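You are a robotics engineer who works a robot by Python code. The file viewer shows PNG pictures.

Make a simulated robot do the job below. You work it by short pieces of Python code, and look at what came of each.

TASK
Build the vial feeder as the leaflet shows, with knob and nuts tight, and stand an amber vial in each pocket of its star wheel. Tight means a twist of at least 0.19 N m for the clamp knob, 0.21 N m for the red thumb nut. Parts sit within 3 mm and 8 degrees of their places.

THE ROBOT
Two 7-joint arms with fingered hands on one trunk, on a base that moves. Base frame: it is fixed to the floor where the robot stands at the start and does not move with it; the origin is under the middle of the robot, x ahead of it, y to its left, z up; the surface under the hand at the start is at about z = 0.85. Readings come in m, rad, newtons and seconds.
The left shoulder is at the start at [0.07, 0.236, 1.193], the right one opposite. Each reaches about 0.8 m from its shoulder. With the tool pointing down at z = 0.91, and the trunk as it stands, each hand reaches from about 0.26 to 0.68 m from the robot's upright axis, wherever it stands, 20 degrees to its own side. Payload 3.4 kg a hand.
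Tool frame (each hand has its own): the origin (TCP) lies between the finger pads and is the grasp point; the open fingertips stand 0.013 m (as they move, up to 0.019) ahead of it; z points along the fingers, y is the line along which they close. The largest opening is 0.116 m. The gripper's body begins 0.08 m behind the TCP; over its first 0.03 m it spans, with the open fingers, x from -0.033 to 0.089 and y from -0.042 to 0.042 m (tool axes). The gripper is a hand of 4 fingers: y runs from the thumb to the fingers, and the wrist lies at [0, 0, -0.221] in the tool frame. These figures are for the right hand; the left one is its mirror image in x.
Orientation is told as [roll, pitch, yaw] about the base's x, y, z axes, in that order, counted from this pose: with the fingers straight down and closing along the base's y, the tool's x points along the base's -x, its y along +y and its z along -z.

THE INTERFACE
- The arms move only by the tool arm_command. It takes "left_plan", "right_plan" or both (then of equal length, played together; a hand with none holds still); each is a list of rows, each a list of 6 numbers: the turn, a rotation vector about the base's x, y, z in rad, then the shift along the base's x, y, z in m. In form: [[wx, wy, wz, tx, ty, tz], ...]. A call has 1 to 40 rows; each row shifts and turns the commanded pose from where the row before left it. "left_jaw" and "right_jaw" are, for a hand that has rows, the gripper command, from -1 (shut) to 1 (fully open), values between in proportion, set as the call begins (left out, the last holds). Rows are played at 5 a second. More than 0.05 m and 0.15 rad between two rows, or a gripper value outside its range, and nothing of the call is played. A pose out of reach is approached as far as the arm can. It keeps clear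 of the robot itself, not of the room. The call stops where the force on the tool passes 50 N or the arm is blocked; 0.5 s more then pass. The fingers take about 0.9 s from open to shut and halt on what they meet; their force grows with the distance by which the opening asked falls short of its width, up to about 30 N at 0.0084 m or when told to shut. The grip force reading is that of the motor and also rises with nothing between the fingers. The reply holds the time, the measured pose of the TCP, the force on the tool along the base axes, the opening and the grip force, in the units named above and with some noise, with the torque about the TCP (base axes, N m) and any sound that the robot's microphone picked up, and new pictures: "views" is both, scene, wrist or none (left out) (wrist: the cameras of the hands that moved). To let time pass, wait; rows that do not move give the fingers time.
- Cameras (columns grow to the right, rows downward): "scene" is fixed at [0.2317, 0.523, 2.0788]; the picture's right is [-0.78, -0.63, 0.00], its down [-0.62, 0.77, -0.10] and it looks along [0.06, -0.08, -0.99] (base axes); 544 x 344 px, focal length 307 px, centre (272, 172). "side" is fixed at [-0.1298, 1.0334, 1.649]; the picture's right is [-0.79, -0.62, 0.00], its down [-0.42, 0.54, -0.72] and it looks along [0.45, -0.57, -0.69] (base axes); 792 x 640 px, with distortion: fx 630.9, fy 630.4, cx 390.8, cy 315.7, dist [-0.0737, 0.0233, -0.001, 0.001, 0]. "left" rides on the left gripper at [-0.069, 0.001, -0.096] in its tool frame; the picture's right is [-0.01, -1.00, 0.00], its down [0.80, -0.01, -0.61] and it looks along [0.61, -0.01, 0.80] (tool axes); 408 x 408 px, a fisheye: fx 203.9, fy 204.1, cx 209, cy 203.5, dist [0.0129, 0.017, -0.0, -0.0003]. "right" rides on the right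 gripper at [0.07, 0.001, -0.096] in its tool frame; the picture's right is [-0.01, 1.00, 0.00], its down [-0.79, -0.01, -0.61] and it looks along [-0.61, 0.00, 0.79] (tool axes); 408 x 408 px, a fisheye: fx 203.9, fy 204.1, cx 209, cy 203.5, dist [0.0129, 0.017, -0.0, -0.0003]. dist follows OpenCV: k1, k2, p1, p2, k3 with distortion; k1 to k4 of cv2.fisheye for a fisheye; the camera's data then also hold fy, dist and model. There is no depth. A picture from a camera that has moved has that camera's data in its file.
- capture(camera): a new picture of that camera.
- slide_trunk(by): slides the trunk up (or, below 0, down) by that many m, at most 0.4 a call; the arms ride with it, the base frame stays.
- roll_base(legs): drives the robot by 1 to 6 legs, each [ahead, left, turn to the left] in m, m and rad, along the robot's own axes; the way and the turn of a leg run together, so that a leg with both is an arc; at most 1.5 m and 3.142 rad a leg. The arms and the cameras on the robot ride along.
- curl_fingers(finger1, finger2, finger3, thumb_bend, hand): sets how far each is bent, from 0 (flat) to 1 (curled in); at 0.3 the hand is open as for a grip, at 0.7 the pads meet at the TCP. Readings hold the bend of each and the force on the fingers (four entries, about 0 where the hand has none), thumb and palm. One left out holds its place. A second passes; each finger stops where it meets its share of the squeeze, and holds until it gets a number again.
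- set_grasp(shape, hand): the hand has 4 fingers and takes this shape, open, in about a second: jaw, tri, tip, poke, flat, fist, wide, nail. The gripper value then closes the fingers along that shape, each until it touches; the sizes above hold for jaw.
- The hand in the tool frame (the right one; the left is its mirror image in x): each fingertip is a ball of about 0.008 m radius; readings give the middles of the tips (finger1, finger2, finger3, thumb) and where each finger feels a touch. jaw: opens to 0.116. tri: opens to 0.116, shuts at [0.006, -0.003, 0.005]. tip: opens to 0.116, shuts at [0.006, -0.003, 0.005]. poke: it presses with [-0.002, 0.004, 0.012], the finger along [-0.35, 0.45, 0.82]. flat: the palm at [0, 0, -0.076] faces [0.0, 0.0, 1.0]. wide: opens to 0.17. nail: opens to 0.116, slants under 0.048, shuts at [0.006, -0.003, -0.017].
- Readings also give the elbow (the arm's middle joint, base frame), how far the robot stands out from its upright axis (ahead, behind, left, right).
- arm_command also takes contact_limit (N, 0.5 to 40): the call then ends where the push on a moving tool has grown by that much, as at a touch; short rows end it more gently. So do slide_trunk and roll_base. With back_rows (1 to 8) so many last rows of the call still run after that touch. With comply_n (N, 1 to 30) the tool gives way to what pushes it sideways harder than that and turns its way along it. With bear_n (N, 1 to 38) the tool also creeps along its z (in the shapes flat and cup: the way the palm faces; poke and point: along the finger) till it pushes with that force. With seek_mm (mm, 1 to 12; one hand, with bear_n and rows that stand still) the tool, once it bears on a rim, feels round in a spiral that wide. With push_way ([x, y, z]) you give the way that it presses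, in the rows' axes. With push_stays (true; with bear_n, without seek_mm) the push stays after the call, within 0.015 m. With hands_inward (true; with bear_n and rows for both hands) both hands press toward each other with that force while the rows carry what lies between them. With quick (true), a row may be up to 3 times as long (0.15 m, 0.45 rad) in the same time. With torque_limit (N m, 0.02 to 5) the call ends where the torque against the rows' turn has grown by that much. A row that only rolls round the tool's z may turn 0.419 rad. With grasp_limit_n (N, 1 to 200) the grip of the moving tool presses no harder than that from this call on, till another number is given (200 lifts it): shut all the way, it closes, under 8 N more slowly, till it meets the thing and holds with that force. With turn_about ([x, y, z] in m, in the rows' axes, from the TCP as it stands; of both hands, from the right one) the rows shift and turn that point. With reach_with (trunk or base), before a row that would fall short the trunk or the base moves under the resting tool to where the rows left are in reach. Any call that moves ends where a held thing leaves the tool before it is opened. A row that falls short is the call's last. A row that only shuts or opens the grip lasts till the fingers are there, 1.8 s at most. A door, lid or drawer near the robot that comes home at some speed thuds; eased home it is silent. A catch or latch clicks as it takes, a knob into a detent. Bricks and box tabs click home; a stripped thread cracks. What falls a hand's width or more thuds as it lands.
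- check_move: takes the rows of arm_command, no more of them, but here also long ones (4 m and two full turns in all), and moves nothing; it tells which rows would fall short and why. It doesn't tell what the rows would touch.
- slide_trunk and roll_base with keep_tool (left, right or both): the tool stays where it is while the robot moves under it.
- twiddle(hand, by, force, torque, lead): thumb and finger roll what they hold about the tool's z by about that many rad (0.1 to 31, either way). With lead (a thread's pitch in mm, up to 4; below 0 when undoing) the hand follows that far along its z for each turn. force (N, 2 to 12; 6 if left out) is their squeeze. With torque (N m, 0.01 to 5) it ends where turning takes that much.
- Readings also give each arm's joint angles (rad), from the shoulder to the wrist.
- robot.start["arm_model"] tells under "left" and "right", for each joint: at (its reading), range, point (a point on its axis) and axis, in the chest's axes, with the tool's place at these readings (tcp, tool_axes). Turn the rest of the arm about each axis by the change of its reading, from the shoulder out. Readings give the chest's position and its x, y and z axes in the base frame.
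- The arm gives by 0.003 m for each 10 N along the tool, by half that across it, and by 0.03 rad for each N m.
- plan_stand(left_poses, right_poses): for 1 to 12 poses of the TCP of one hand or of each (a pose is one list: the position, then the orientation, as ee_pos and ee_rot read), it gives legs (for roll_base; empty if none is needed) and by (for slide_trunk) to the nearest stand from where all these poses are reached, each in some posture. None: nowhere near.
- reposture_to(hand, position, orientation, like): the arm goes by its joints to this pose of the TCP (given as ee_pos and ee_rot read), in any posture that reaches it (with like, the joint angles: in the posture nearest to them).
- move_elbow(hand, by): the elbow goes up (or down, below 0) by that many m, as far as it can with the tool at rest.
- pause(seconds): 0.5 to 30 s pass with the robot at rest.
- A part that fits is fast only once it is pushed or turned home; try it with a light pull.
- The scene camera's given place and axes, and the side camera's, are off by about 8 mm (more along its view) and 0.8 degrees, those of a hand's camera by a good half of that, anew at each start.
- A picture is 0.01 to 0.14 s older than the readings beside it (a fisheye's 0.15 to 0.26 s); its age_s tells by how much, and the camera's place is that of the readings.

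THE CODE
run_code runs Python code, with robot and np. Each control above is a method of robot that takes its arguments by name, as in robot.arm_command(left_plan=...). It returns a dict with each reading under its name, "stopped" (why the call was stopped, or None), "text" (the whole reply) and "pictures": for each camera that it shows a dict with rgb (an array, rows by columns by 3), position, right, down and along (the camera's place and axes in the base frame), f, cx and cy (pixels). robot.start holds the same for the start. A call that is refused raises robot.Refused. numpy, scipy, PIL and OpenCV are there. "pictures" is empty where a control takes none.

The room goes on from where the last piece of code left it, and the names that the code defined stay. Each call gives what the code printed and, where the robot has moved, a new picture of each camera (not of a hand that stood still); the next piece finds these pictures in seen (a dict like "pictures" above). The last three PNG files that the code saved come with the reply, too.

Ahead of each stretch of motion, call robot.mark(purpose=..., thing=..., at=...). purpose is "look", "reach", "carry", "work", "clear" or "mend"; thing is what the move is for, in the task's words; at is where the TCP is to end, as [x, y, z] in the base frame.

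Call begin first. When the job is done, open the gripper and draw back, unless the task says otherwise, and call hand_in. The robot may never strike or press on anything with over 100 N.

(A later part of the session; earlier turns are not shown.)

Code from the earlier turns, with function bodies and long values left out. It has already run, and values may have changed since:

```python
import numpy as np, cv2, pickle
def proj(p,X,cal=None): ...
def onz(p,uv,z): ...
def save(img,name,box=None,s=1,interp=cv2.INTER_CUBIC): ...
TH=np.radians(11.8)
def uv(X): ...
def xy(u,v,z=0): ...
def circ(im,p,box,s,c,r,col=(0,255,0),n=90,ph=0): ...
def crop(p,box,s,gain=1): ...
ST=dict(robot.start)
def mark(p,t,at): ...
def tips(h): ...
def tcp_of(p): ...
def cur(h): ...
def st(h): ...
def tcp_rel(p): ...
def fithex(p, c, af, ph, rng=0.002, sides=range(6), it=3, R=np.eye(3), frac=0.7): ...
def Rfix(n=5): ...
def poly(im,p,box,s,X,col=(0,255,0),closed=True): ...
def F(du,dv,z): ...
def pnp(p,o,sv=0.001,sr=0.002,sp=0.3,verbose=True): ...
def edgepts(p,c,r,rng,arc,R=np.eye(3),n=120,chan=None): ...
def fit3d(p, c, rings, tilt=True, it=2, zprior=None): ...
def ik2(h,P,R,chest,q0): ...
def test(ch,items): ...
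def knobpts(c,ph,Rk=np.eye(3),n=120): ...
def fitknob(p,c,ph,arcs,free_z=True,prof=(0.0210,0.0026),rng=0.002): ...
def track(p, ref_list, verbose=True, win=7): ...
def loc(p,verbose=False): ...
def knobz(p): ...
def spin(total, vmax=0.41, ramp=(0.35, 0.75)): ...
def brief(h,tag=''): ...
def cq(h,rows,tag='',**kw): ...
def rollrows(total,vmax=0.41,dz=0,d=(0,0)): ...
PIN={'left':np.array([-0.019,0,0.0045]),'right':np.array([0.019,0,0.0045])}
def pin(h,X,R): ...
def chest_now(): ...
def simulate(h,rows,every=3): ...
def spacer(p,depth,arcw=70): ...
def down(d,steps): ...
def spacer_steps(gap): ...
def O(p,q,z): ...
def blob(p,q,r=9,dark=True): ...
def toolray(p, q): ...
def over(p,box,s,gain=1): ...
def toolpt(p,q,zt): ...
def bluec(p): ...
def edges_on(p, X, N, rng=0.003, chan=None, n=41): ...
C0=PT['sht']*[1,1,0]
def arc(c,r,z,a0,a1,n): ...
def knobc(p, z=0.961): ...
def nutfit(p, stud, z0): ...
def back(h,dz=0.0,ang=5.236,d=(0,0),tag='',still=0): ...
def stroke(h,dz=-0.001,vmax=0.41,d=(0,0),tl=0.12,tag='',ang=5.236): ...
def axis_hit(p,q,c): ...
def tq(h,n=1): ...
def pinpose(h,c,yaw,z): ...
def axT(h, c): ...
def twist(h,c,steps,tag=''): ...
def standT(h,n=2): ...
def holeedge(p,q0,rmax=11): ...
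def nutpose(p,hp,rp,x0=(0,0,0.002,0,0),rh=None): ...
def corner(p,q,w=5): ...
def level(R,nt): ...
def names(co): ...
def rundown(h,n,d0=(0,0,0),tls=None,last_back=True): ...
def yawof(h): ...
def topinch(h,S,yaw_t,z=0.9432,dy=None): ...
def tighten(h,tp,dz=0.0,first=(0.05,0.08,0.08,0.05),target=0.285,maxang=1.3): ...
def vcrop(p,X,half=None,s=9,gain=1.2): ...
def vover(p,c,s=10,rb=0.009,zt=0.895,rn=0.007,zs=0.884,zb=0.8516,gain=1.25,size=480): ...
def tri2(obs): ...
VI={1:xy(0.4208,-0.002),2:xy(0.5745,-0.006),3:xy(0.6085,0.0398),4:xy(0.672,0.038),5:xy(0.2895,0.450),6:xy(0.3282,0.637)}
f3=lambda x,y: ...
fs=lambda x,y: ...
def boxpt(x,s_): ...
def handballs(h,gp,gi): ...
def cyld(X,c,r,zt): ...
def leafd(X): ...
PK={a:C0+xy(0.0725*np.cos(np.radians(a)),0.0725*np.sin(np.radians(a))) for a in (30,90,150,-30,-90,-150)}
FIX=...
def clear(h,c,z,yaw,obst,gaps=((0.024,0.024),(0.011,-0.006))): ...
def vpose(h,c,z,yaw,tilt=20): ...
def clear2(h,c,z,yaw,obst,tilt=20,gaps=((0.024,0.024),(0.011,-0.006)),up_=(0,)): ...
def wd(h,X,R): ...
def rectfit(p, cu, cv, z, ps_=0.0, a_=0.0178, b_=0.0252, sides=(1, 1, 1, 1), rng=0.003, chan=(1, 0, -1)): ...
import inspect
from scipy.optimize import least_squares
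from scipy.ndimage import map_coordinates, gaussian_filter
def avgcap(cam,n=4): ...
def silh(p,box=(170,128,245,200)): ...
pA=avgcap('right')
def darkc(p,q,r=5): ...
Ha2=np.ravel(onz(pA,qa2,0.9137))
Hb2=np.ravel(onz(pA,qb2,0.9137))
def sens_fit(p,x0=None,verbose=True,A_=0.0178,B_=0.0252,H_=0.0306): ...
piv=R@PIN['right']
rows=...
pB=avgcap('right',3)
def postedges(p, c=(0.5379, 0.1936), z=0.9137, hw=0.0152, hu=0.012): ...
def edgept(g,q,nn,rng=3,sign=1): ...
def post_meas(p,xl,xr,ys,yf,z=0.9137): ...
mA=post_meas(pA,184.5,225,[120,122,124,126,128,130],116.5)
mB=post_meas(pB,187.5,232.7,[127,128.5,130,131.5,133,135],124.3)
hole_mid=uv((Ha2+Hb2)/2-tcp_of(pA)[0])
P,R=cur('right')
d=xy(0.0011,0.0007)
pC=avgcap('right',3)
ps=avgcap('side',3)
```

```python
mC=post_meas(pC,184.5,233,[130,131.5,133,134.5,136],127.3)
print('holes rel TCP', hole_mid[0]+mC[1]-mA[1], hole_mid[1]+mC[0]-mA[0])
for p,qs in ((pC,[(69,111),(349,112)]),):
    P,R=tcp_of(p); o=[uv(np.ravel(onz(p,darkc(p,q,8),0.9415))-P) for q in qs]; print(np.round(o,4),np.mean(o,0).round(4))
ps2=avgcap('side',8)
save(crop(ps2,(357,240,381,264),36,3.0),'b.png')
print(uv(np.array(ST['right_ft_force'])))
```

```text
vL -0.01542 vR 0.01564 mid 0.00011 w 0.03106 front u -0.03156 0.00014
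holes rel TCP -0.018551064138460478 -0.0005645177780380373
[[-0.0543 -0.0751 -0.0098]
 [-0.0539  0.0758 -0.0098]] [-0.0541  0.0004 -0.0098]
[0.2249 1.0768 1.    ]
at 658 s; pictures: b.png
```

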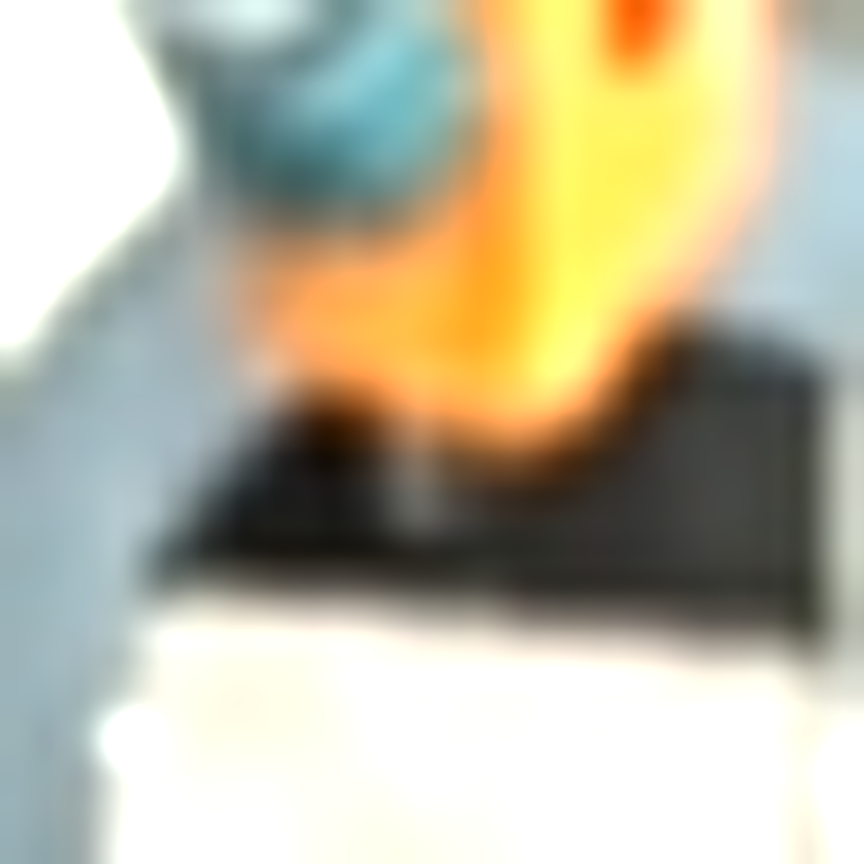

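```python
P,R=cur('right'); d=xy(0.0,-0.0003)
mark('work','orange sensor',P+d+[0,0,-0.011])
r=cq('right',down(d,[0.001]*14),'press',contact_limit=12)
st('right'); tips('right'); print('F uv',uv(np.array(ST['right_ft_force'])))
pD=avgcap('right',3); x,bot,tip=sens_fit(pD); print('bottom z',bot[2])
save(crop(pD,(160,95,255,195),8,1.8),'a.png')
ps=avgcap('side',3); save(crop(ps,(345,205,405,265),14,1.6),'b.png')
```

```text
press t 661.9 stop stopped in row 14 (right hand): the force on the tool changed by as mu z 0.9434 q7 -0.644 F [-0.2, 1.7, 2.3] T [0.07, 0.04, -0.05] gap 0.021 grip 19.6 ff [21.3, 0.1, 0.0, 0.0, 19.9, 0.0] 
   {'stopped in row 14 (right hand)': "the force on the tool changed by as much as was asked; the commanded pose now lies on the row's line, as far along as the tool got"}
right uvz [0.5581 0.1955 0.9445] rpy [0.2 0.6 0.8] (ee-cam [-0.001  -0.0014 -0.0011] ) F [-0.2, 1.7, 2.3] T [0.07, 0.04, -0.05] gap 0.021 grip 19.6 ff [21.3, 0.1, 0.0, 0.0, 19.9, 0.0] 
   q [1.375, 0.173, -1.335, 1.152, 1.321, -1.672, -0.644] elb [ 0.35 -0.04  1.14]
F uv [0.1519 1.705  2.3   ]
top [-18.55  -0.76   3.79] rot(u,v,z) deg [ 2.72 -1.65  0.49] bottom [-17.68   0.7  -26.76] tip [-17.33   1.27 -38.74] rms 0.27
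bottom z 0.917713674772827
at 662 s; pictures: scene, right, side, a.png, b.png
```

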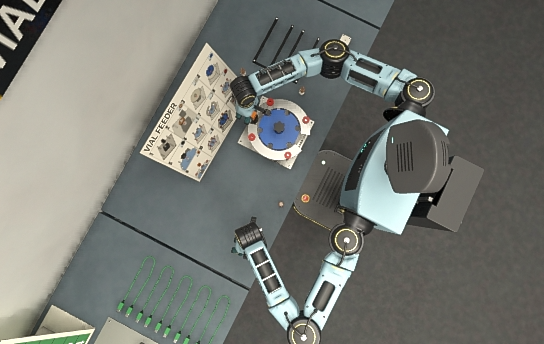

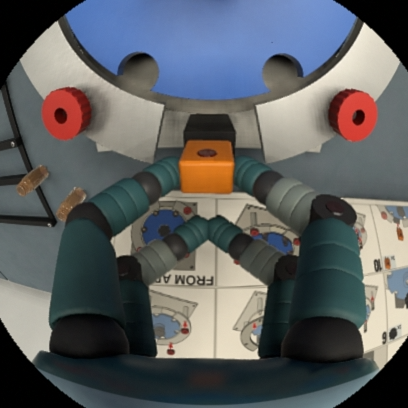

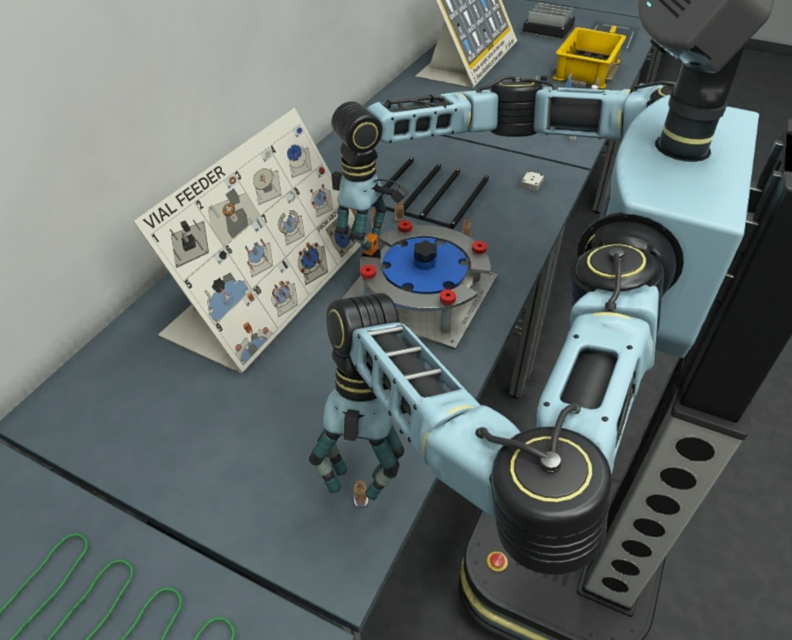

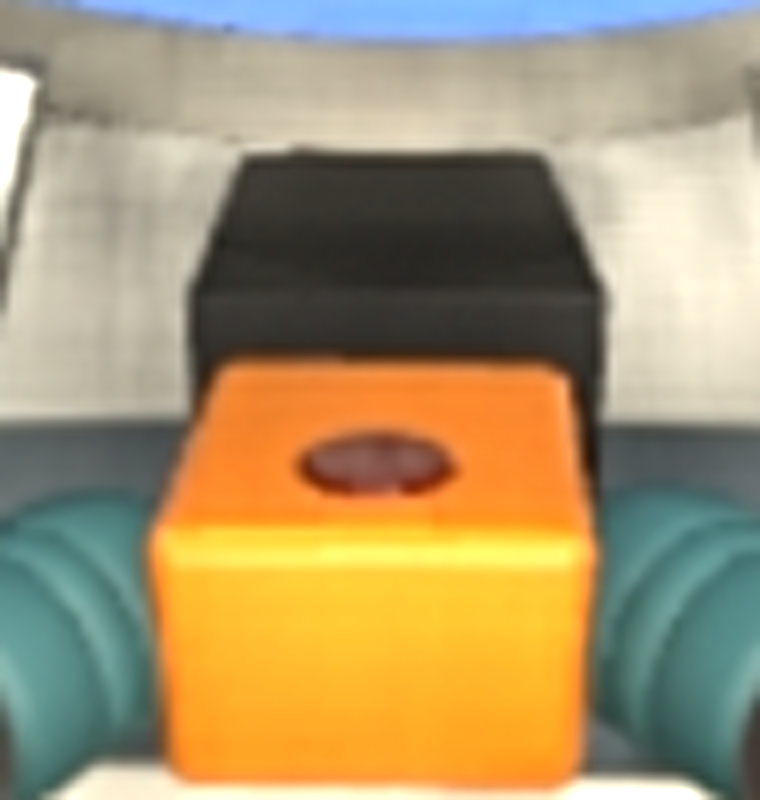

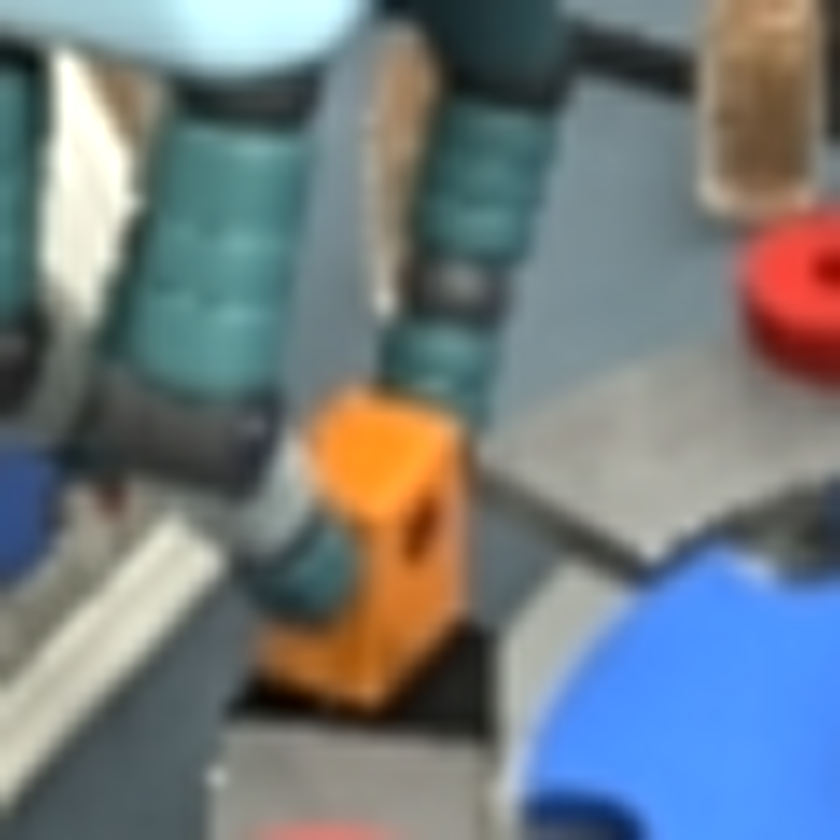

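```python
P,R=cur('right'); d=xy(0.0005,0.0014)
mark('work','orange sensor',P+d+[0,0,-0.005])
r=cq('right',down(d,[0.0]+[0.001]*13),'press',contact_limit=22,grasp_limit_n=26,jaw=-0.85)
st('right'); tips('right'); print('F uv',uv(np.array(ST['right_ft_force']))); print(r['text'])
pD=avgcap('right',3); x,bot,tip=sens_fit(pD); print('bottom z',bot[2])
save(crop(pD,(160,95,255,195),8,1.8),'a.png')
ps=avgcap('side',3); save(crop(ps,(345,205,405,265),14,1.6),'b.png')
```

```text
press t 665.0 stop  z 0.9372 q7 -0.653 F [2.3, 0.9, 19.5] T [-0.06, 0.32, -0.09] gap 0.0214 grip 26.4 ff [29.9, 0.1, 0.0, 0.0, 29.6, 0.0] 
   {'heard': 'snap'}
right uvz [0.558  0.1959 0.9387] rpy [0.1 0.2 1.2] (ee-cam [-0.0016 -0.0013 -0.0015] ) F [2.3, 0.9, 19.5] T [-0.06, 0.32, -0.09] gap 0.0214 grip 26.4 ff [29.9, 0.1, 0.0, 0.0, 29.6, 0.0] 
   q [1.367, 0.166, -1.34, 1.141, 1.309, -1.662, -0.653] elb [ 0.36 -0.03  1.14]
F uv [ 2.4354  0.4106 19.5   ]
clock: 665.0
left_ee_pos: [0.1825, 0.7035, 0.9359]
left_ee_rot: [-0.007, 0.347, -1.107]
left_ft_force: [-0.2, 0.1, -1.1]
left_ft_torque: [0.02, -0.03, -0.01]
left_finger_gap: 0.0347
left_grip_force: 0.1
left_shape: tip
left_bend: [0.58, 0.59, 0.59, 0.58]
left_finger forces: [0.1, 0.1, 0.1, 0.1, 0.1, 0.0]
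left_fingertips: [[-0.0193, 0.0252, 0.0049], [0.0188, 0.0252, 0.0043], [0.0189, -0.0231, 0.0038], [-0.0193, -0.0256, 0.0044]]
left_joint angles: [1.354, 1.693, -1.529, 2.318, -1.881, 1.703, -2.241]
left_elbow: [-0.0646, 0.7332, 1.192]
right_ee_pos: [0.5048, 0.3043, 0.9372]
right_ee_rot: [0.002, 0.004, 0.223]
right_ft_force: [2.3, 0.9, 19.5]
right_ft_torque: [-0.06, 0.32, -0.09]
right_finger_gap: 0.0214
right_grip_force: 26.4
right_shape: jaw
right_bend: [0.63, 0.73, 0.73, 0.62]
right_finger forces: [29.9, 0.1, 0.0, 0.0, 29.6, 0.0]
right_fingertips: [[0.0185, 0.019, 0.0021], [-0.0188, 0.0049, -0.0001], [-0.0188, -0.0048, -0.0008], [0.0179, -0.017, 0.0031]]
right_touch: [[0.0189, 0.0134, 0.0031], -, -, [0.0182, -0.0121, 0.0033]]
right_joint angles: [1.367, 0.166, -1.34, 1.141, 1.309, -1.662, -0.653]
right_elbow: [0.3553, 0.0413, 1.1388]
right joints allow a turn about the tool's z of: [4.014, -2.269]
trunk travel left (down, up): [-0.696, 0.244]
robot x, y, heading: [-0.0283, 0.2213, 0.196]
stands out: [0.591, 0.263, 0.577, 0.323]
chest position: [-0.0292, 0.2225, 1.1894]
chest axes: [[0.98, 0.1988, -0.0004], [-0.1988, 0.98, -0.0016], [0.0, 0.0017, 1.0]]
heard: snap
top [-18.62  -0.29   5.13] rot(u,v,z) deg [ 0.3  -2.15  0.56] bottom [-17.47  -0.12 -25.45] tip [-17.02  -0.06 -37.44] rms 0.27
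bottom z 0.9132383786621147
at 665 s; pictures: scene, right, side, a.png, b.png
```

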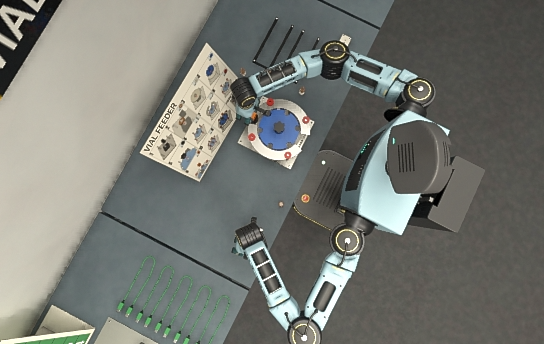

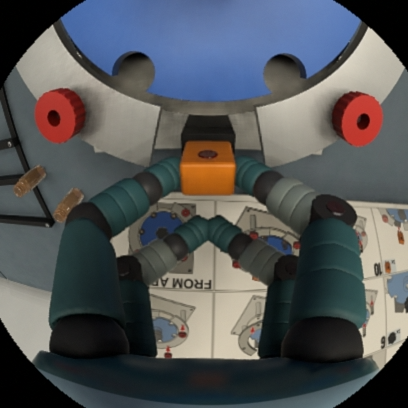

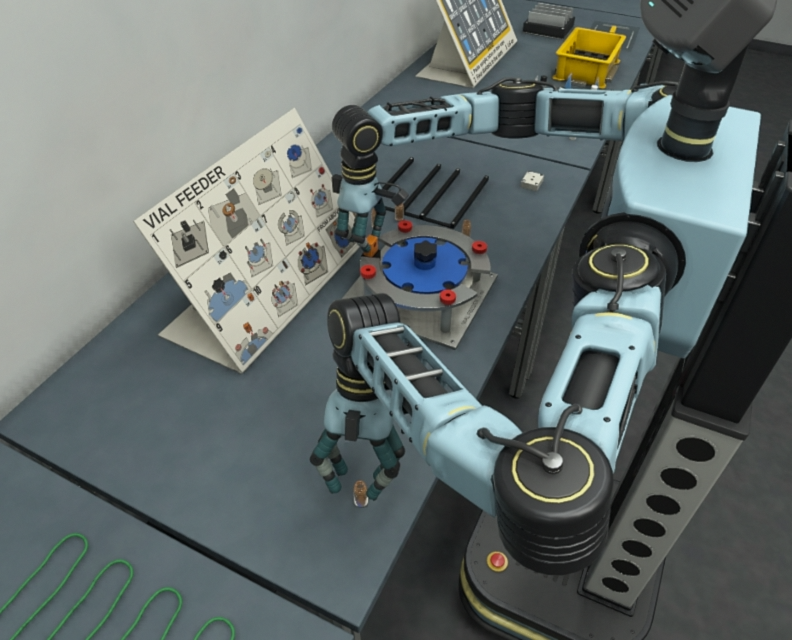

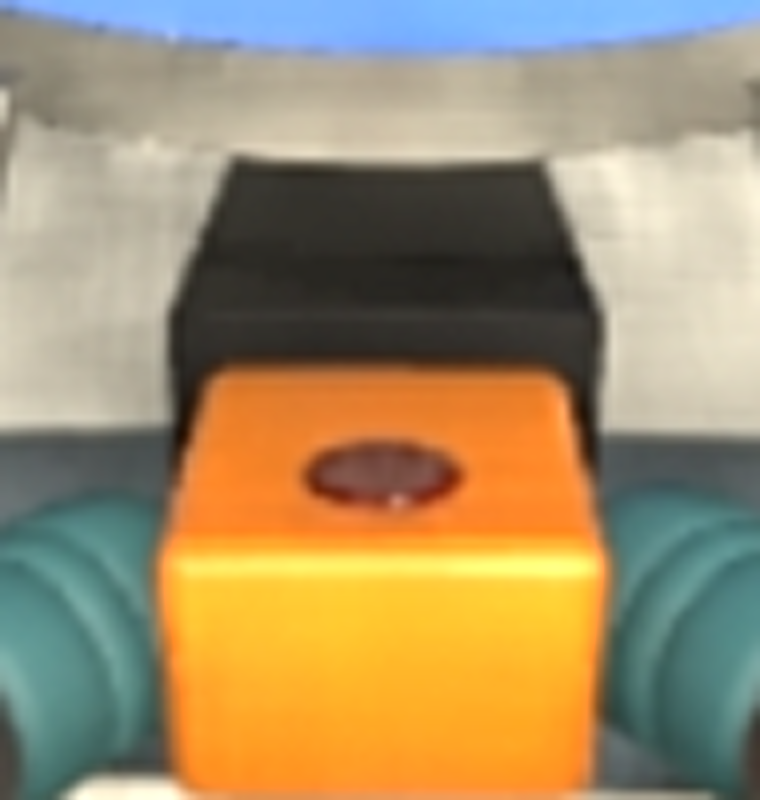

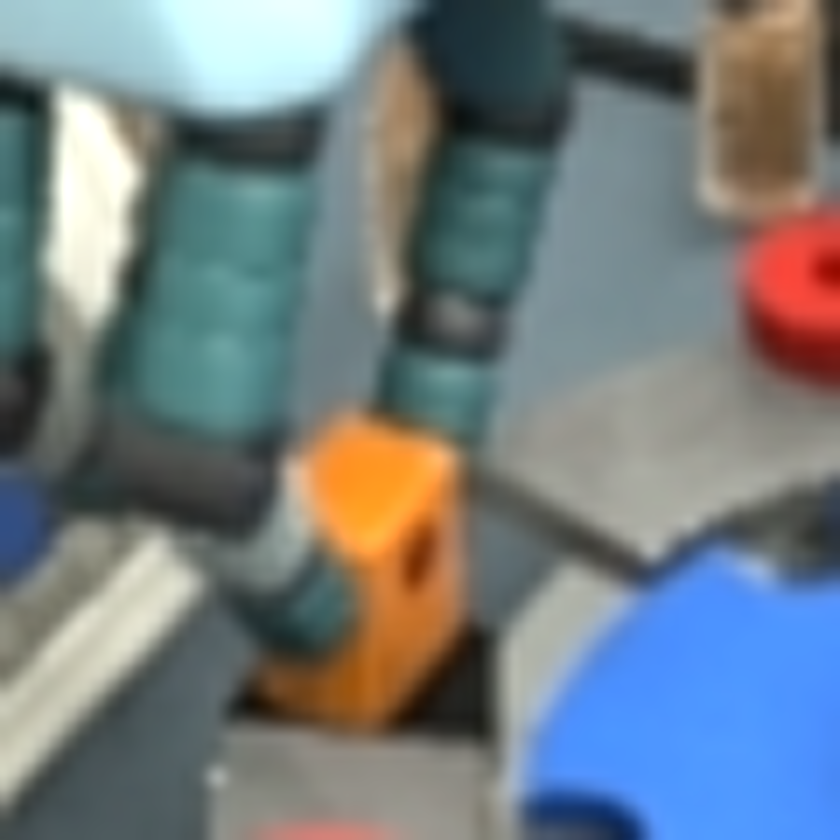

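```python
P,R=cur('right')
mark('work','orange sensor',P+[0,0,0.003])
r=cq('right',[[0,0,0,0,0,0.002]]*3+[[0,0,0,0,0,0.0015]]+[[0]*6]*2,'ease')
print({k:v for k,v in r.items() if 'mean' in k})
fz=ST['right_ft_force'][2]
if fz>-3:
    dz=min(0.003,(fz+4)*0.00038)
    r=cq('right',[[0,0,0,0,0,dz/2]]*2+[[0]*6]*3,'pull')
    print({k:v for k,v in r.items() if 'mean' in k})
st('right')
pE=avgcap('right',3); x,bot,tip=sens_fit(pE); print('bottom z',bot[2])
ps=avgcap('side',3); save(crop(ps,(345,205,405,265),14,1.6),'b.png')
```

```text
ease t 666.3 stop  z 0.9404 q7 -0.649 F [-1.1, -0.3, 4.8] T [0.0, 0.12, -0.05] gap 0.0222 grip 25.6 ff [27.3, 0.0, 0.0, 0.1, 27.3, 0.0] 
{'left_mean force': [0.06, -0.02, -0.13], 'right_mean force': [-0.92, -0.31, 5.0]}
pull t 667.4 stop  z 0.9398 q7 -0.639 F [1.2, -0.6, -2.7] T [0.06, -0.05, -0.03] gap 0.0218 grip 26.3 ff [25.4, 0.0, 0.0, 0.0, 25.2, 0.0] 
{'left_mean force': [-0.05, 0.18, -0.12], 'right_mean force': [0.41, 0.47, -2.01]}
right uvz [0.5579 0.1958 0.9399] rpy [-0.  -0.2  1.2] (ee-cam [-0.0011  0.0002 -0.0001] ) F [1.2, -0.6, -2.7] T [0.06, -0.05, -0.03] gap 0.0218 grip 26.3 ff [25.4, 0.0, 0.0, 0.0, 25.2, 0.0] 
   q [1.367, 0.176, -1.337, 1.169, 1.306, -1.665, -0.639] elb [ 0.35 -0.04  1.14]
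top [-18.47   0.21   3.7 ] rot(u,v,z) deg [-0.06 -1.77  0.53] bottom [-17.53   0.19 -26.89] tip [-17.16   0.17 -38.88] rms 0.24
bottom z 0.9130278774686228
at 667 s; pictures: scene, side, b.png
```

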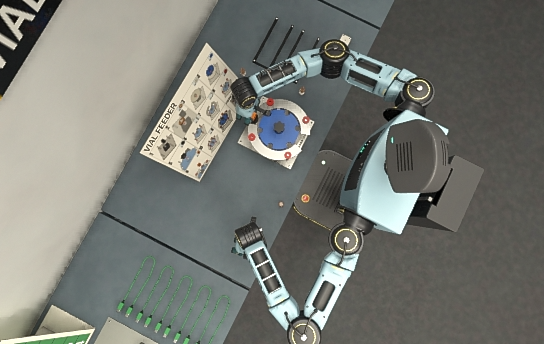

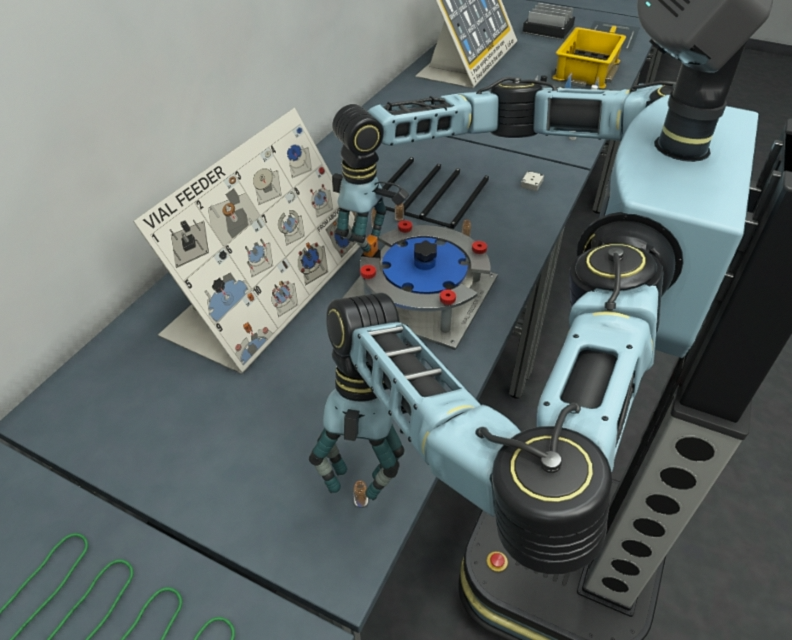

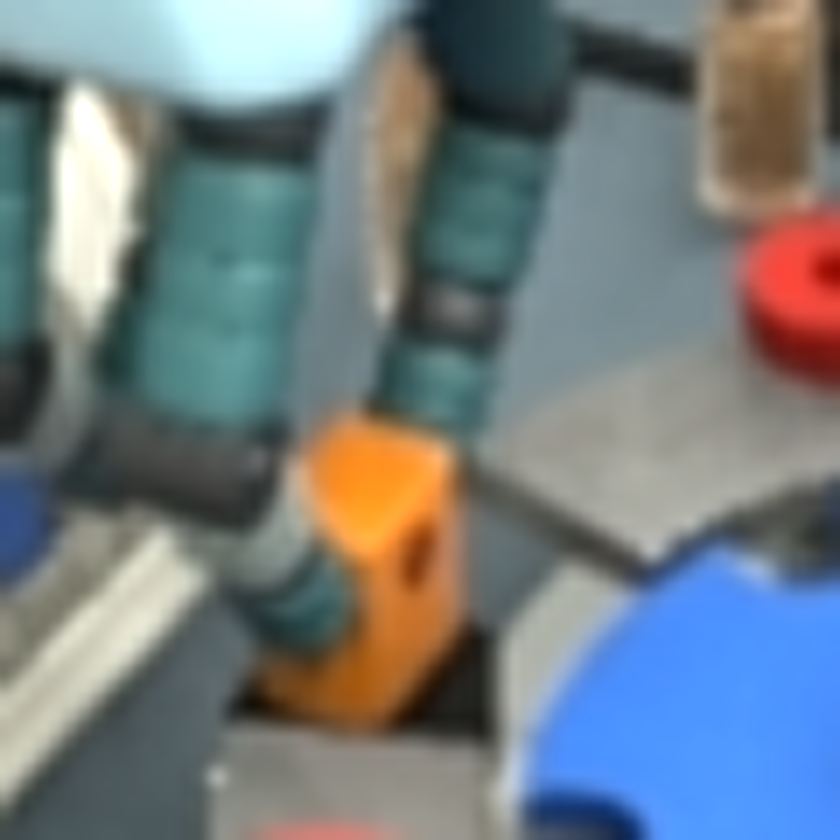

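```python
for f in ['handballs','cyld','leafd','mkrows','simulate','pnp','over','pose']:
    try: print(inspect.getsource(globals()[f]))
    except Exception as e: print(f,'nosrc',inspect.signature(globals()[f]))
print(FIX); print({a:uv(c).round(4) for a,c in PK.items()})
save(np.vstack([np.hstack([vover(p,VI[k],zt=0.8965,zs=0.885) for k in (3,4)]) for p in (pA,pE)]),'a.png')
save(over(pA,(60,0,350,150),4,1.2),'b.png')
save(over(pE,(60,0,350,150),4,1.2),'c.png')
```

```text
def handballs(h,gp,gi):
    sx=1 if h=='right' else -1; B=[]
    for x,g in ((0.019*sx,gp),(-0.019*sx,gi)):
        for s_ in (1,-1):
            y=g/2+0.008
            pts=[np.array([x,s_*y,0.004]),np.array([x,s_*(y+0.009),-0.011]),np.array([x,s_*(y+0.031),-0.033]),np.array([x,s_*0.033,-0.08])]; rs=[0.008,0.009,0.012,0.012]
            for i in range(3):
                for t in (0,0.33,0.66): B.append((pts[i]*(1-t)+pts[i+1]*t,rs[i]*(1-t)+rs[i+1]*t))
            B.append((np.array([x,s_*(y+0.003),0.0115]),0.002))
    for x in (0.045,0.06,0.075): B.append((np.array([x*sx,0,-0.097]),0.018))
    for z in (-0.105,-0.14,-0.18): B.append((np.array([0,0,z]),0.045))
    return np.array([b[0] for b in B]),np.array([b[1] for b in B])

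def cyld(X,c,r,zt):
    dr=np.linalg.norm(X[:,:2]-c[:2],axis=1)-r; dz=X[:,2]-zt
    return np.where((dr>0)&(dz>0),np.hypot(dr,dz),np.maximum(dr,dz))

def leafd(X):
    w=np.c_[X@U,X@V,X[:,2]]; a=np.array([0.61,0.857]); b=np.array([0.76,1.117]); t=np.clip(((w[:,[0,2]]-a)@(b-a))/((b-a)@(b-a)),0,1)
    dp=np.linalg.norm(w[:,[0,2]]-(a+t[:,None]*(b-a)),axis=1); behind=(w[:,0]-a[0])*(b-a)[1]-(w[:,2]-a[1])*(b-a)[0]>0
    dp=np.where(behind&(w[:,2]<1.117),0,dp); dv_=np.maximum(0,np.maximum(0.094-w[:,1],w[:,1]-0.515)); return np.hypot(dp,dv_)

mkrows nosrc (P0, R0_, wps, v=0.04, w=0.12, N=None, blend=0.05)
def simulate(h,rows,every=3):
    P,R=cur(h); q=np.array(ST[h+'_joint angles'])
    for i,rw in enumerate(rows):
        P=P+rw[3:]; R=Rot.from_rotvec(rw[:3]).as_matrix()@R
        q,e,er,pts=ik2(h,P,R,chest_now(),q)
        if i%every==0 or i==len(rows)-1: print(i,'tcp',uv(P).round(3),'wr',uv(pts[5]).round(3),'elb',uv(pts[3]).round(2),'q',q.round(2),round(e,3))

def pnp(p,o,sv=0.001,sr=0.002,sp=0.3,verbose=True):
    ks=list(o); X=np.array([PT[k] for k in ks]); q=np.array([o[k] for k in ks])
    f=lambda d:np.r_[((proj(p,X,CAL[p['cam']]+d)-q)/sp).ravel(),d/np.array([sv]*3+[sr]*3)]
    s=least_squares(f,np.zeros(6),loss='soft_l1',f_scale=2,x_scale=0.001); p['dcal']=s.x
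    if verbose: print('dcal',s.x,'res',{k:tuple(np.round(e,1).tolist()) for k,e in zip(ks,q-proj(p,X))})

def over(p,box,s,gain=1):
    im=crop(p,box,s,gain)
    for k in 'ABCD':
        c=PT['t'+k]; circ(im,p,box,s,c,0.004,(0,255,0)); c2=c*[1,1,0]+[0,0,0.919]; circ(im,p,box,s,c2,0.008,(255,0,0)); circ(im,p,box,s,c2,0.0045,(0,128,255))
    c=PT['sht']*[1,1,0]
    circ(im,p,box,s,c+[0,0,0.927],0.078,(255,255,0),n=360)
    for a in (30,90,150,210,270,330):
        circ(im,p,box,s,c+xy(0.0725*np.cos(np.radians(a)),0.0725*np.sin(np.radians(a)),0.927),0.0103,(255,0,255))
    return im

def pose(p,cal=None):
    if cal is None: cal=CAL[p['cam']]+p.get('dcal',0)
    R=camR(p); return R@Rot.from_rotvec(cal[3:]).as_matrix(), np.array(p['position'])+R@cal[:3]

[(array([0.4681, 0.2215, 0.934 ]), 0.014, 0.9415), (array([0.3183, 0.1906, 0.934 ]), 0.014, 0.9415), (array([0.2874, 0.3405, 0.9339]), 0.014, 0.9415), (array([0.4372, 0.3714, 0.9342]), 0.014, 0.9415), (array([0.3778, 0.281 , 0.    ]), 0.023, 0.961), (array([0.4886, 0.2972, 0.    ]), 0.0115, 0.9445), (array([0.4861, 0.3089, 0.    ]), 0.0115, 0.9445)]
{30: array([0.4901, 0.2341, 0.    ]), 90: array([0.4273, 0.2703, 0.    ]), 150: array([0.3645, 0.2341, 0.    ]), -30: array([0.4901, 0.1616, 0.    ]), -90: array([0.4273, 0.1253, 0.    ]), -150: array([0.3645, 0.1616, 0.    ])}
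at 667 s; pictures: a.png, b.png, c.png
```

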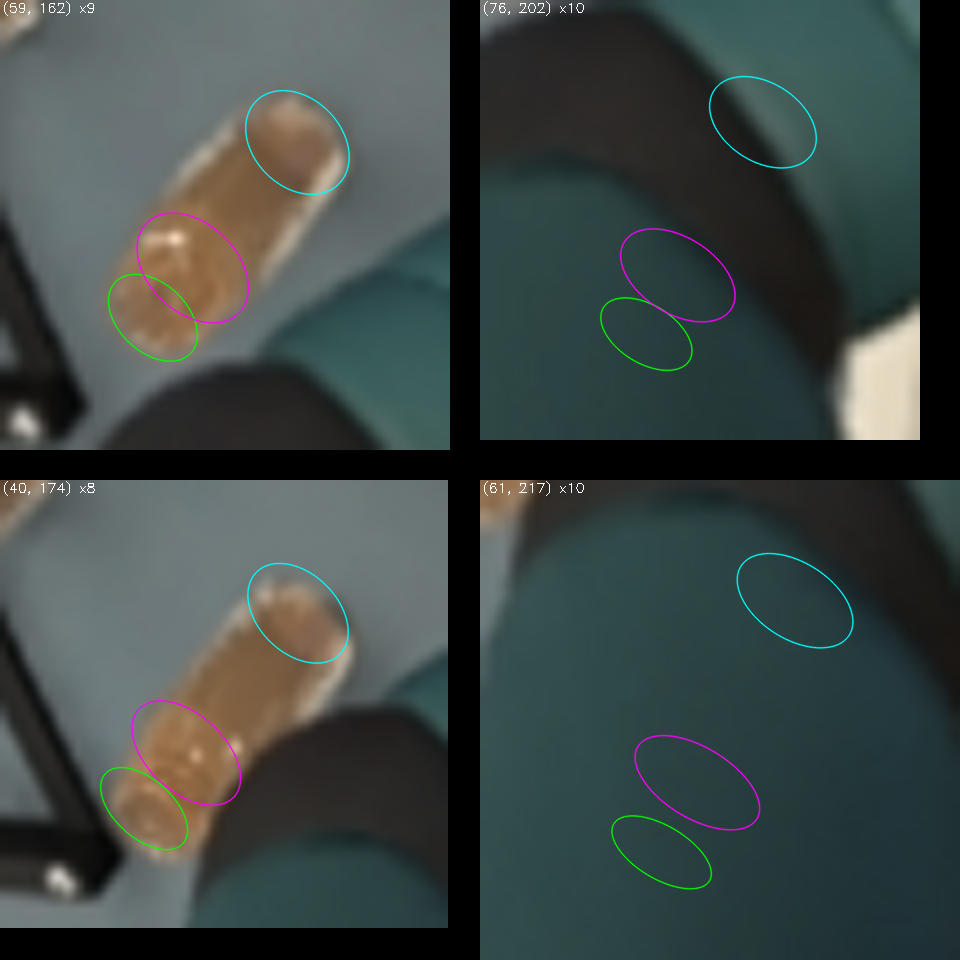

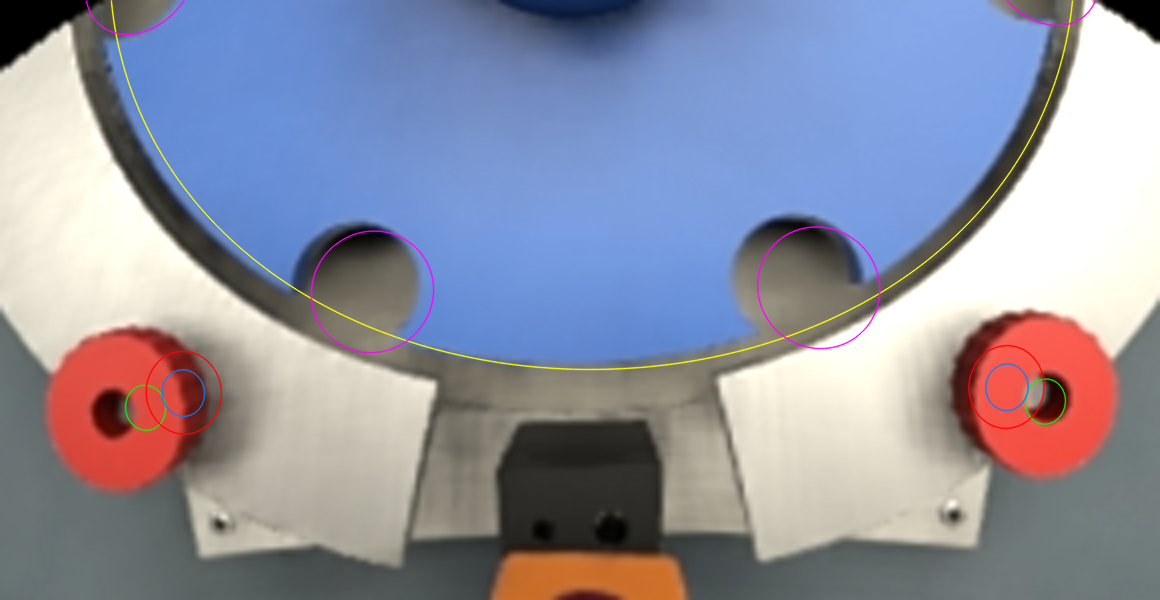

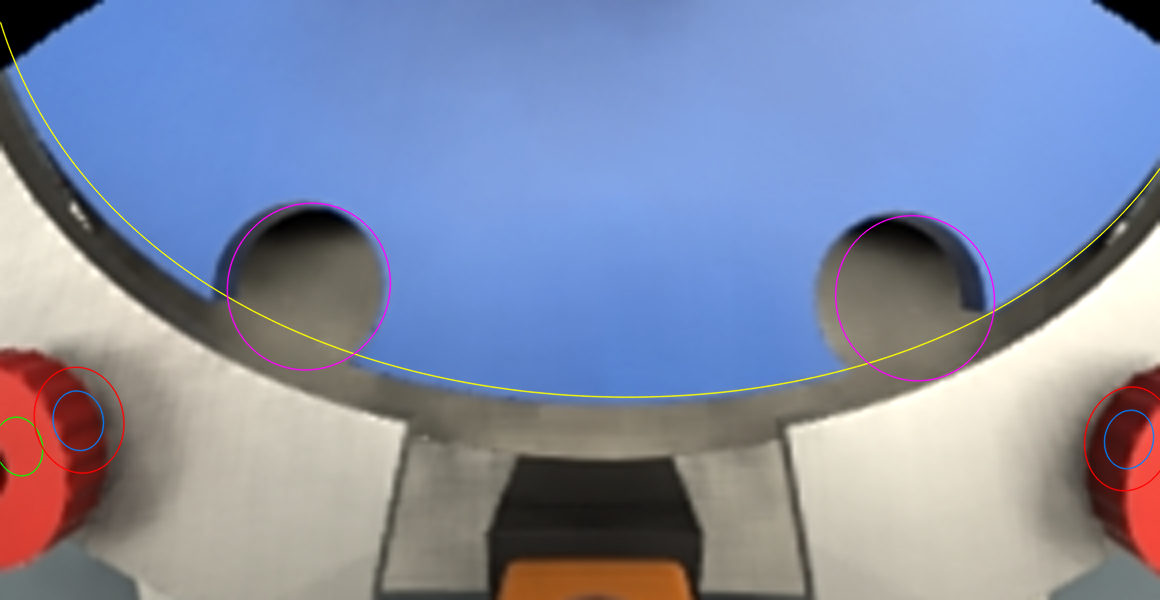

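```python
def pockfit(p,a,c=None,z=0.930,r=0.0105,span=100,fixr=False,skip=None,verbose=True,rng=0.0035):
    c=(PK[a] if c is None else c)*[1,1,0]+[0,0,z]; im=p['rgb'].astype(float); g=gaussian_filter(im[...,2]-0.6*im[...,0],0.5)
    a0=np.radians(a+180)+TH
    for it in range(3):
        A=[];B=[];Q=[]
        for t in np.radians(np.linspace(-span,span,31)):
            n=np.array([np.cos(a0+t),np.sin(a0+t),0]); s=np.linspace(-rng,rng,71) if it<2 else np.linspace(-0.002,0.002,41); X=c+np.outer(r+s,n); q=proj(p,X)
            if q.min()<2 or q.max()>405: continue
            if skip is not None and skip(q[len(q)//2]): continue
            v=map_coordinates(g,[q[:,1],q[:,0]],order=3); d=np.gradient(v)
            if v[-5:].mean()<45 or v[-5:].mean()-v[:5].mean()<20: continue
            w=np.clip(d-0.6*d.max(),0,None); ss=(w*s).sum()/w.sum(); A.append([n[0],n[1],1]); B.append(ss); Q.append(proj(p,c+(r+ss)*n)[0])
        A=np.array(A);B=np.array(B)
        if len(A)<6: print('pockfit: too few'); return c,r,Q
        wr=30 if fixr else 0.3
        o=least_squares(lambda d:np.r_[A@d-B,wr*d[2]]*1e3,np.zeros(3),loss='soft_l1',f_scale=0.25,x_scale=1e-3); d=o.x; c=c+[d[0],d[1],0]; r+=d[2]
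    if verbose: print('pocket',a,uv(c).round(4),'r',round(r,4),'n',len(A),'rms',np.std(A@d-B).round(5),'rel C0 r',np.linalg.norm((c-C0)[:2]).round(4))
    return c,r,Q
def pview(p,c,r,Q=(),half=32,size=512,gain=1.2,extra=()):
    box=vcrop(p,c,half); s=size//(2*half); im=crop(p,box,s,gain); circ(im,p,box,s,c,r,(255,0,255))
    for X,rr,col in extra: circ(im,p,box,s,X,rr,col)
    for q in Q: cv2.circle(im,(int((q[0]+0.5-box[0])*s),int((q[1]+0.5-box[1])*s)),2,(0,255,0),-1)
    cv2.putText(im,str(box[:2])+' x%d'%s,(2,12),0,0.45,(255,255,255),1)
    return im
ims=[]
for p in (pA,pE):
    row=[];cs=[]
    for a in (-30,30):
        c,r_,Q=pockfit(p,a); row.append(pview(p,c,r_,Q)); cs.append(c)
    print('dist',np.linalg.norm(cs[0]-cs[1]).round(4)); ims.append(np.hstack(row))
save(np.vstack(ims),'a.png')
placed=[]
for h,k,yw,a,yp,tl in (('left',6,-75,90,-90,20),('right',1,-135,-150,-135,20),('left',5,-30,150,-30,20),('right',2,-120,-90,-105,20),('right',3,-75,-30,-45,20),('right',4,60,30,45,30)):
    oth=[(VI[j],0.009,0.897) for j in VI if j!=k and j not in [x[0] for x in placed]]
    ob=FIX+[(PK[x[1]],0.009,0.95) for x in placed]
    print(k,'pick',{y:round(1e3*clear2(h,VI[k],0.892,y,oth+ob,tl,gaps=((0.028,0.028),(0.011,-0.006)))) for y in range(yw-45,yw+46,15)},'\n   place',{y:round(1e3*clear2(h,PK[a],0.9455,y,ob,tl)) for y in range(yp-45,yp+46,15)})
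    placed.append((k,a))
```

```text
pocket -30 [0.4886 0.1593 0.93  ] r 0.0106 n 31 rms 7e-05 rel C0 r 0.0724
pocket 30 [0.4888 0.2294 0.93  ] r 0.0106 n 31 rms 7e-05 rel C0 r 0.0691
dist 0.0701
pocket -30 [0.4903 0.161  0.93  ] r 0.0106 n 31 rms 6e-05 rel C0 r 0.073
pocket 30 [0.4905 0.231  0.93  ] r 0.0106 n 31 rms 6e-05 rel C0 r 0.0714
dist 0.07
6 pick {-120: 107, -105: 101, -90: 103, -75: 114, -60: 130, -45: 123, -30: 119} 
   place {-135: 12, -120: 21, -105: 26, -90: 28, -75: 26, -60: 21, -45: 12}
1 pick {-180: 59, -165: 59, -150: 53, -135: 39, -120: 36, -105: 45, -90: 52} 
   place {-180: 3, -165: 7, -150: 8, -135: 8, -120: 8, -105: 8, -90: 5}
5 pick {-75: 71, -60: 73, -45: 85, -30: 104, -15: 110, 0: 106, 15: 106} 
   place {-75: 8, -60: 8, -45: 8, -30: 8, -15: 7, 0: 3, 15: 2}
2 pick {-165: 22, -150: 30, -135: 32, -120: 36, -105: 31, -90: 24, -75: 15} 
   place {-150: 5, -135: 12, -120: 21, -105: 19, -90: 22, -75: 26, -60: 21}
3 pick {-120: 1, -105: 13, -90: 14, -75: 14, -60: 5, -45: 2, -30: 7} 
   place {-90: 5, -75: 8, -60: 8, -45: 8, -30: 8, -15: 7, 0: 3}
4 pick {15: -11, 30: -8, 45: 1, 60: 8, 75: 11, 90: 15, 105: 11} 
   place {0: 3, 15: 7, 30: 12, 45: 15, 60: 14, 75: 7, 90: 1}
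at 667 s; pictures: a.png
```

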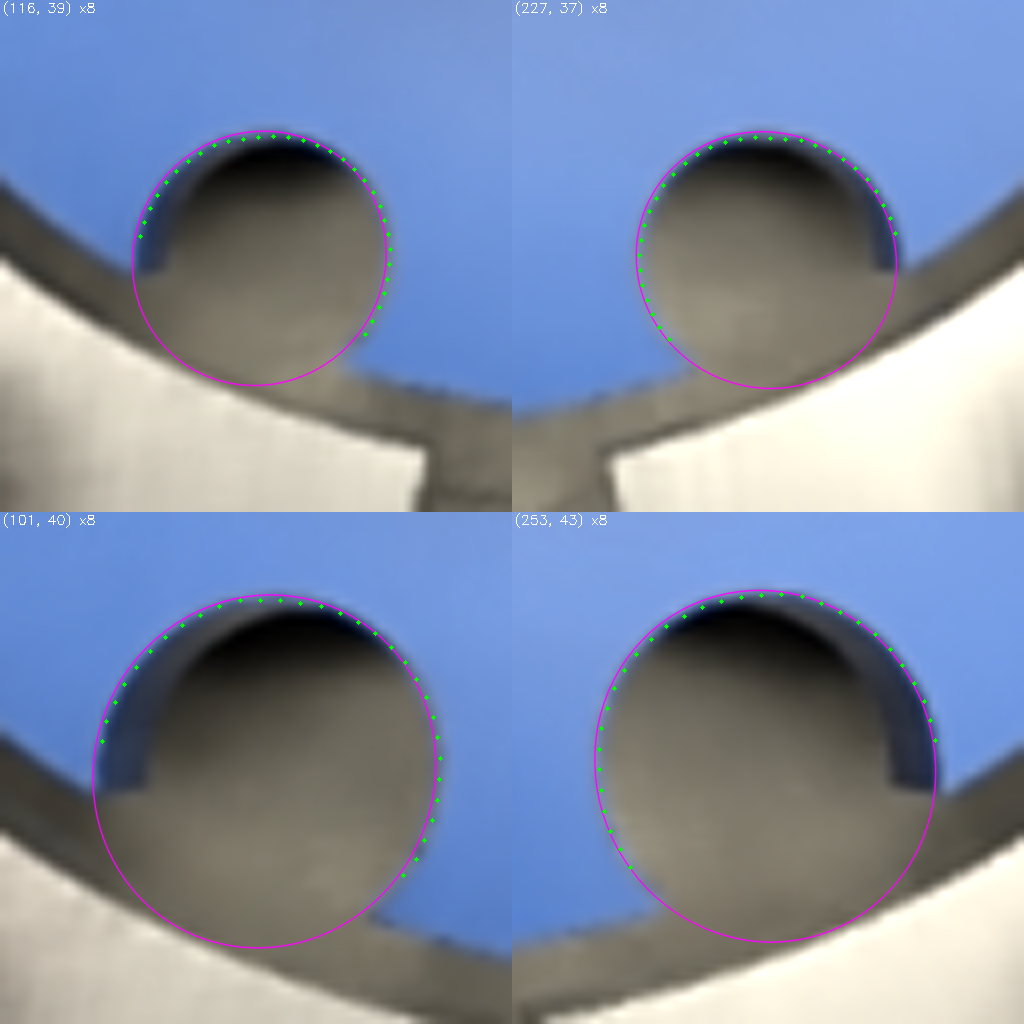

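```python
for a in PK: PK[a]=C0*[1,1,0]+xy(0.070*np.cos(np.radians(a)),0.070*np.sin(np.radians(a)))
pv6d=avgcap('left',6)
def ring(c,r,z,n=48):
    t=np.linspace(0,2*np.pi,n,endpoint=False); return c*[1,1,0]+np.c_[r*np.cos(t),r*np.sin(t),np.full(n,z)]
def vfit(p,c,zb=0.8516,H=0.045,rb=0.009,rn=0.0073,Hs=0.033,freeH=False,verbose=True,skip=None):
    im=gaussian_filter(p['rgb'].astype(float),(0.5,0.5,0)); c=c*[1,1,0]*1.0; dr=0
    for it in range(4):
        X=np.vstack([ring(c,rb+dr,zb+0.001),ring(c,rb+dr,zb+Hs),ring(c,rn+dr,zb+H)]); q=proj(p,X); hull=cv2.convexHull(q.astype(np.float32),returnPoints=False).ravel()
        pts=[]
        for i,j in zip(hull,np.roll(hull,-1)):
            L=np.linalg.norm(q[j]-q[i]); m=max(1,int(L/1.2))
            for t in (np.arange(m)+0.5)/m: pts.append((X[i]*(1-t)+X[j]*t,(q[j]-q[i])/L))
        cen=q.mean(0); obs=[]
        for Xp,tt in pts:
            qq=proj(p,Xp)[0]; nn=np.array([-tt[1],tt[0]]); nn*=np.sign(nn@(qq-cen))
            if skip is not None and skip(qq): continue
            rg=5 if it==0 else 3
            s=np.linspace(-rg,rg+2,61); v=np.stack([map_coordinates(im[...,k],[qq[1]+s*nn[1],qq[0]+s*nn[0]],order=1) for k in range(3)],1)
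            bg=v[-8:].mean(0); w_=(v[:,0]-v[:,2])-(bg[0]-bg[2]); br=np.abs(v.mean(1)-bg.mean()); f=w_+0.7*br
            top=f[s<=rg].max()
            if top<12: continue
            thr=min(0.5*top,18); k=np.where(f>thr)[0].max()
            if k>=len(s)-9: continue
            ss=s[k]+(f[k]-thr)/(f[k]-f[k+1])*(s[1]-s[0]); obs.append((Xp,qq+nn*ss,nn))
        def res(d):
            out=[]
            Xs=np.array([o[0] for o in obs]); rad=(Xs-c)*[1,1,0]; rad/=np.linalg.norm(rad,axis=1)[:,None]
            Y=Xs+[d[0],d[1],0]+rad*d[2]+np.outer((Xs[:,2]-zb)/H,[0,0,d[3]])
            e=((proj(p,Y)-np.array([o[1] for o in obs]))*np.array([o[2] for o in obs])).sum(1)
            return np.r_[e,d[3]*(1e2 if freeH else 1e5)]
        o=least_squares(res,np.zeros(4),x_scale=1e-3,loss='soft_l1',f_scale=0.4); c=c+[o.x[0],o.x[1],0]; dr+=o.x[2]; H+=o.x[3]
    if verbose: print('vial',uv(c)[:2].round(4),'dr',round(dr,4),'H',round(H,4),'n',len(obs),'rms',o.fun.std().round(2))
    return c,[o_[1] for o_ in obs]
def vview(p,c,Q=(),zb=0.8516,half=30,size=600,gain=1.3):
    box=vcrop(p,c*[1,1,0]+[0,0,zb+0.025],half); s=size//(2*half); im=crop(p,box,s,gain); c=c*[1,1,0]
    for z,r_,col in ((zb,0.009,(0,255,255)),(zb+0.033,0.009,(255,0,255)),(zb+0.045,0.0073,(0,255,0))): circ(im,p,box,s,c+[0,0,z],r_,col)
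    for q in Q: cv2.circle(im,(int((q[0]+0.5-box[0])*s),int((q[1]+0.5-box[1])*s)),2,(255,255,0),-1)
    cv2.putText(im,str(box[:2])+' x%d'%s,(2,12),0,0.45,(255,255,255),1)
    return im
c6,Q=vfit(pv6d,VI[6]); vfit(pv6d,VI[6],freeH=True)
box=vcrop(pv6d,c6+[0,0,0.8766],30)
save(np.hstack([vview(pv6d,c6,Q),crop(pv6d,box,10,1.3)]),'a.png')
P,R=tcp_of(pv6d); print('pinch',uv(P+R@PIN['left']),'delta',uv(c6-P-R@PIN['left']))
for k,p in ((3,pA),(2,pA),(3,pB),(2,pB),(2,pE)): print(k,uv(VI[k])[:2],end=' '); vfit(p,VI[k])
```

```text
vial [0.3291 0.636 ] dr 0.0004 H 0.045 n 100 rms 0.42
vial [0.3289 0.6368] dr 0.0006 H 0.0433 n 98 rms 0.31
pinch [0.3281 0.636  0.9257] delta [ 0.001   0.     -0.9257]
3 [0.6085 0.0398] vial [0.609  0.0385] dr 0.0018 H 0.045 n 88 rms 1.13
2 [ 0.5745 -0.006 ] vial [ 0.5737 -0.0065] dr 0.0012 H 0.045 n 89 rms 0.82
3 [0.6085 0.0398] vial [0.6085 0.04  ] dr 0.0012 H 0.045 n 91 rms 1.52
2 [ 0.5745 -0.006 ] vial [ 0.5743 -0.0052] dr 0.001 H 0.045 n 93 rms 0.79
2 [ 0.5745 -0.006 ] vial [ 0.5761 -0.0064] dr 0.001 H 0.045 n 98 rms 0.83
at 667 s; pictures: a.png
```

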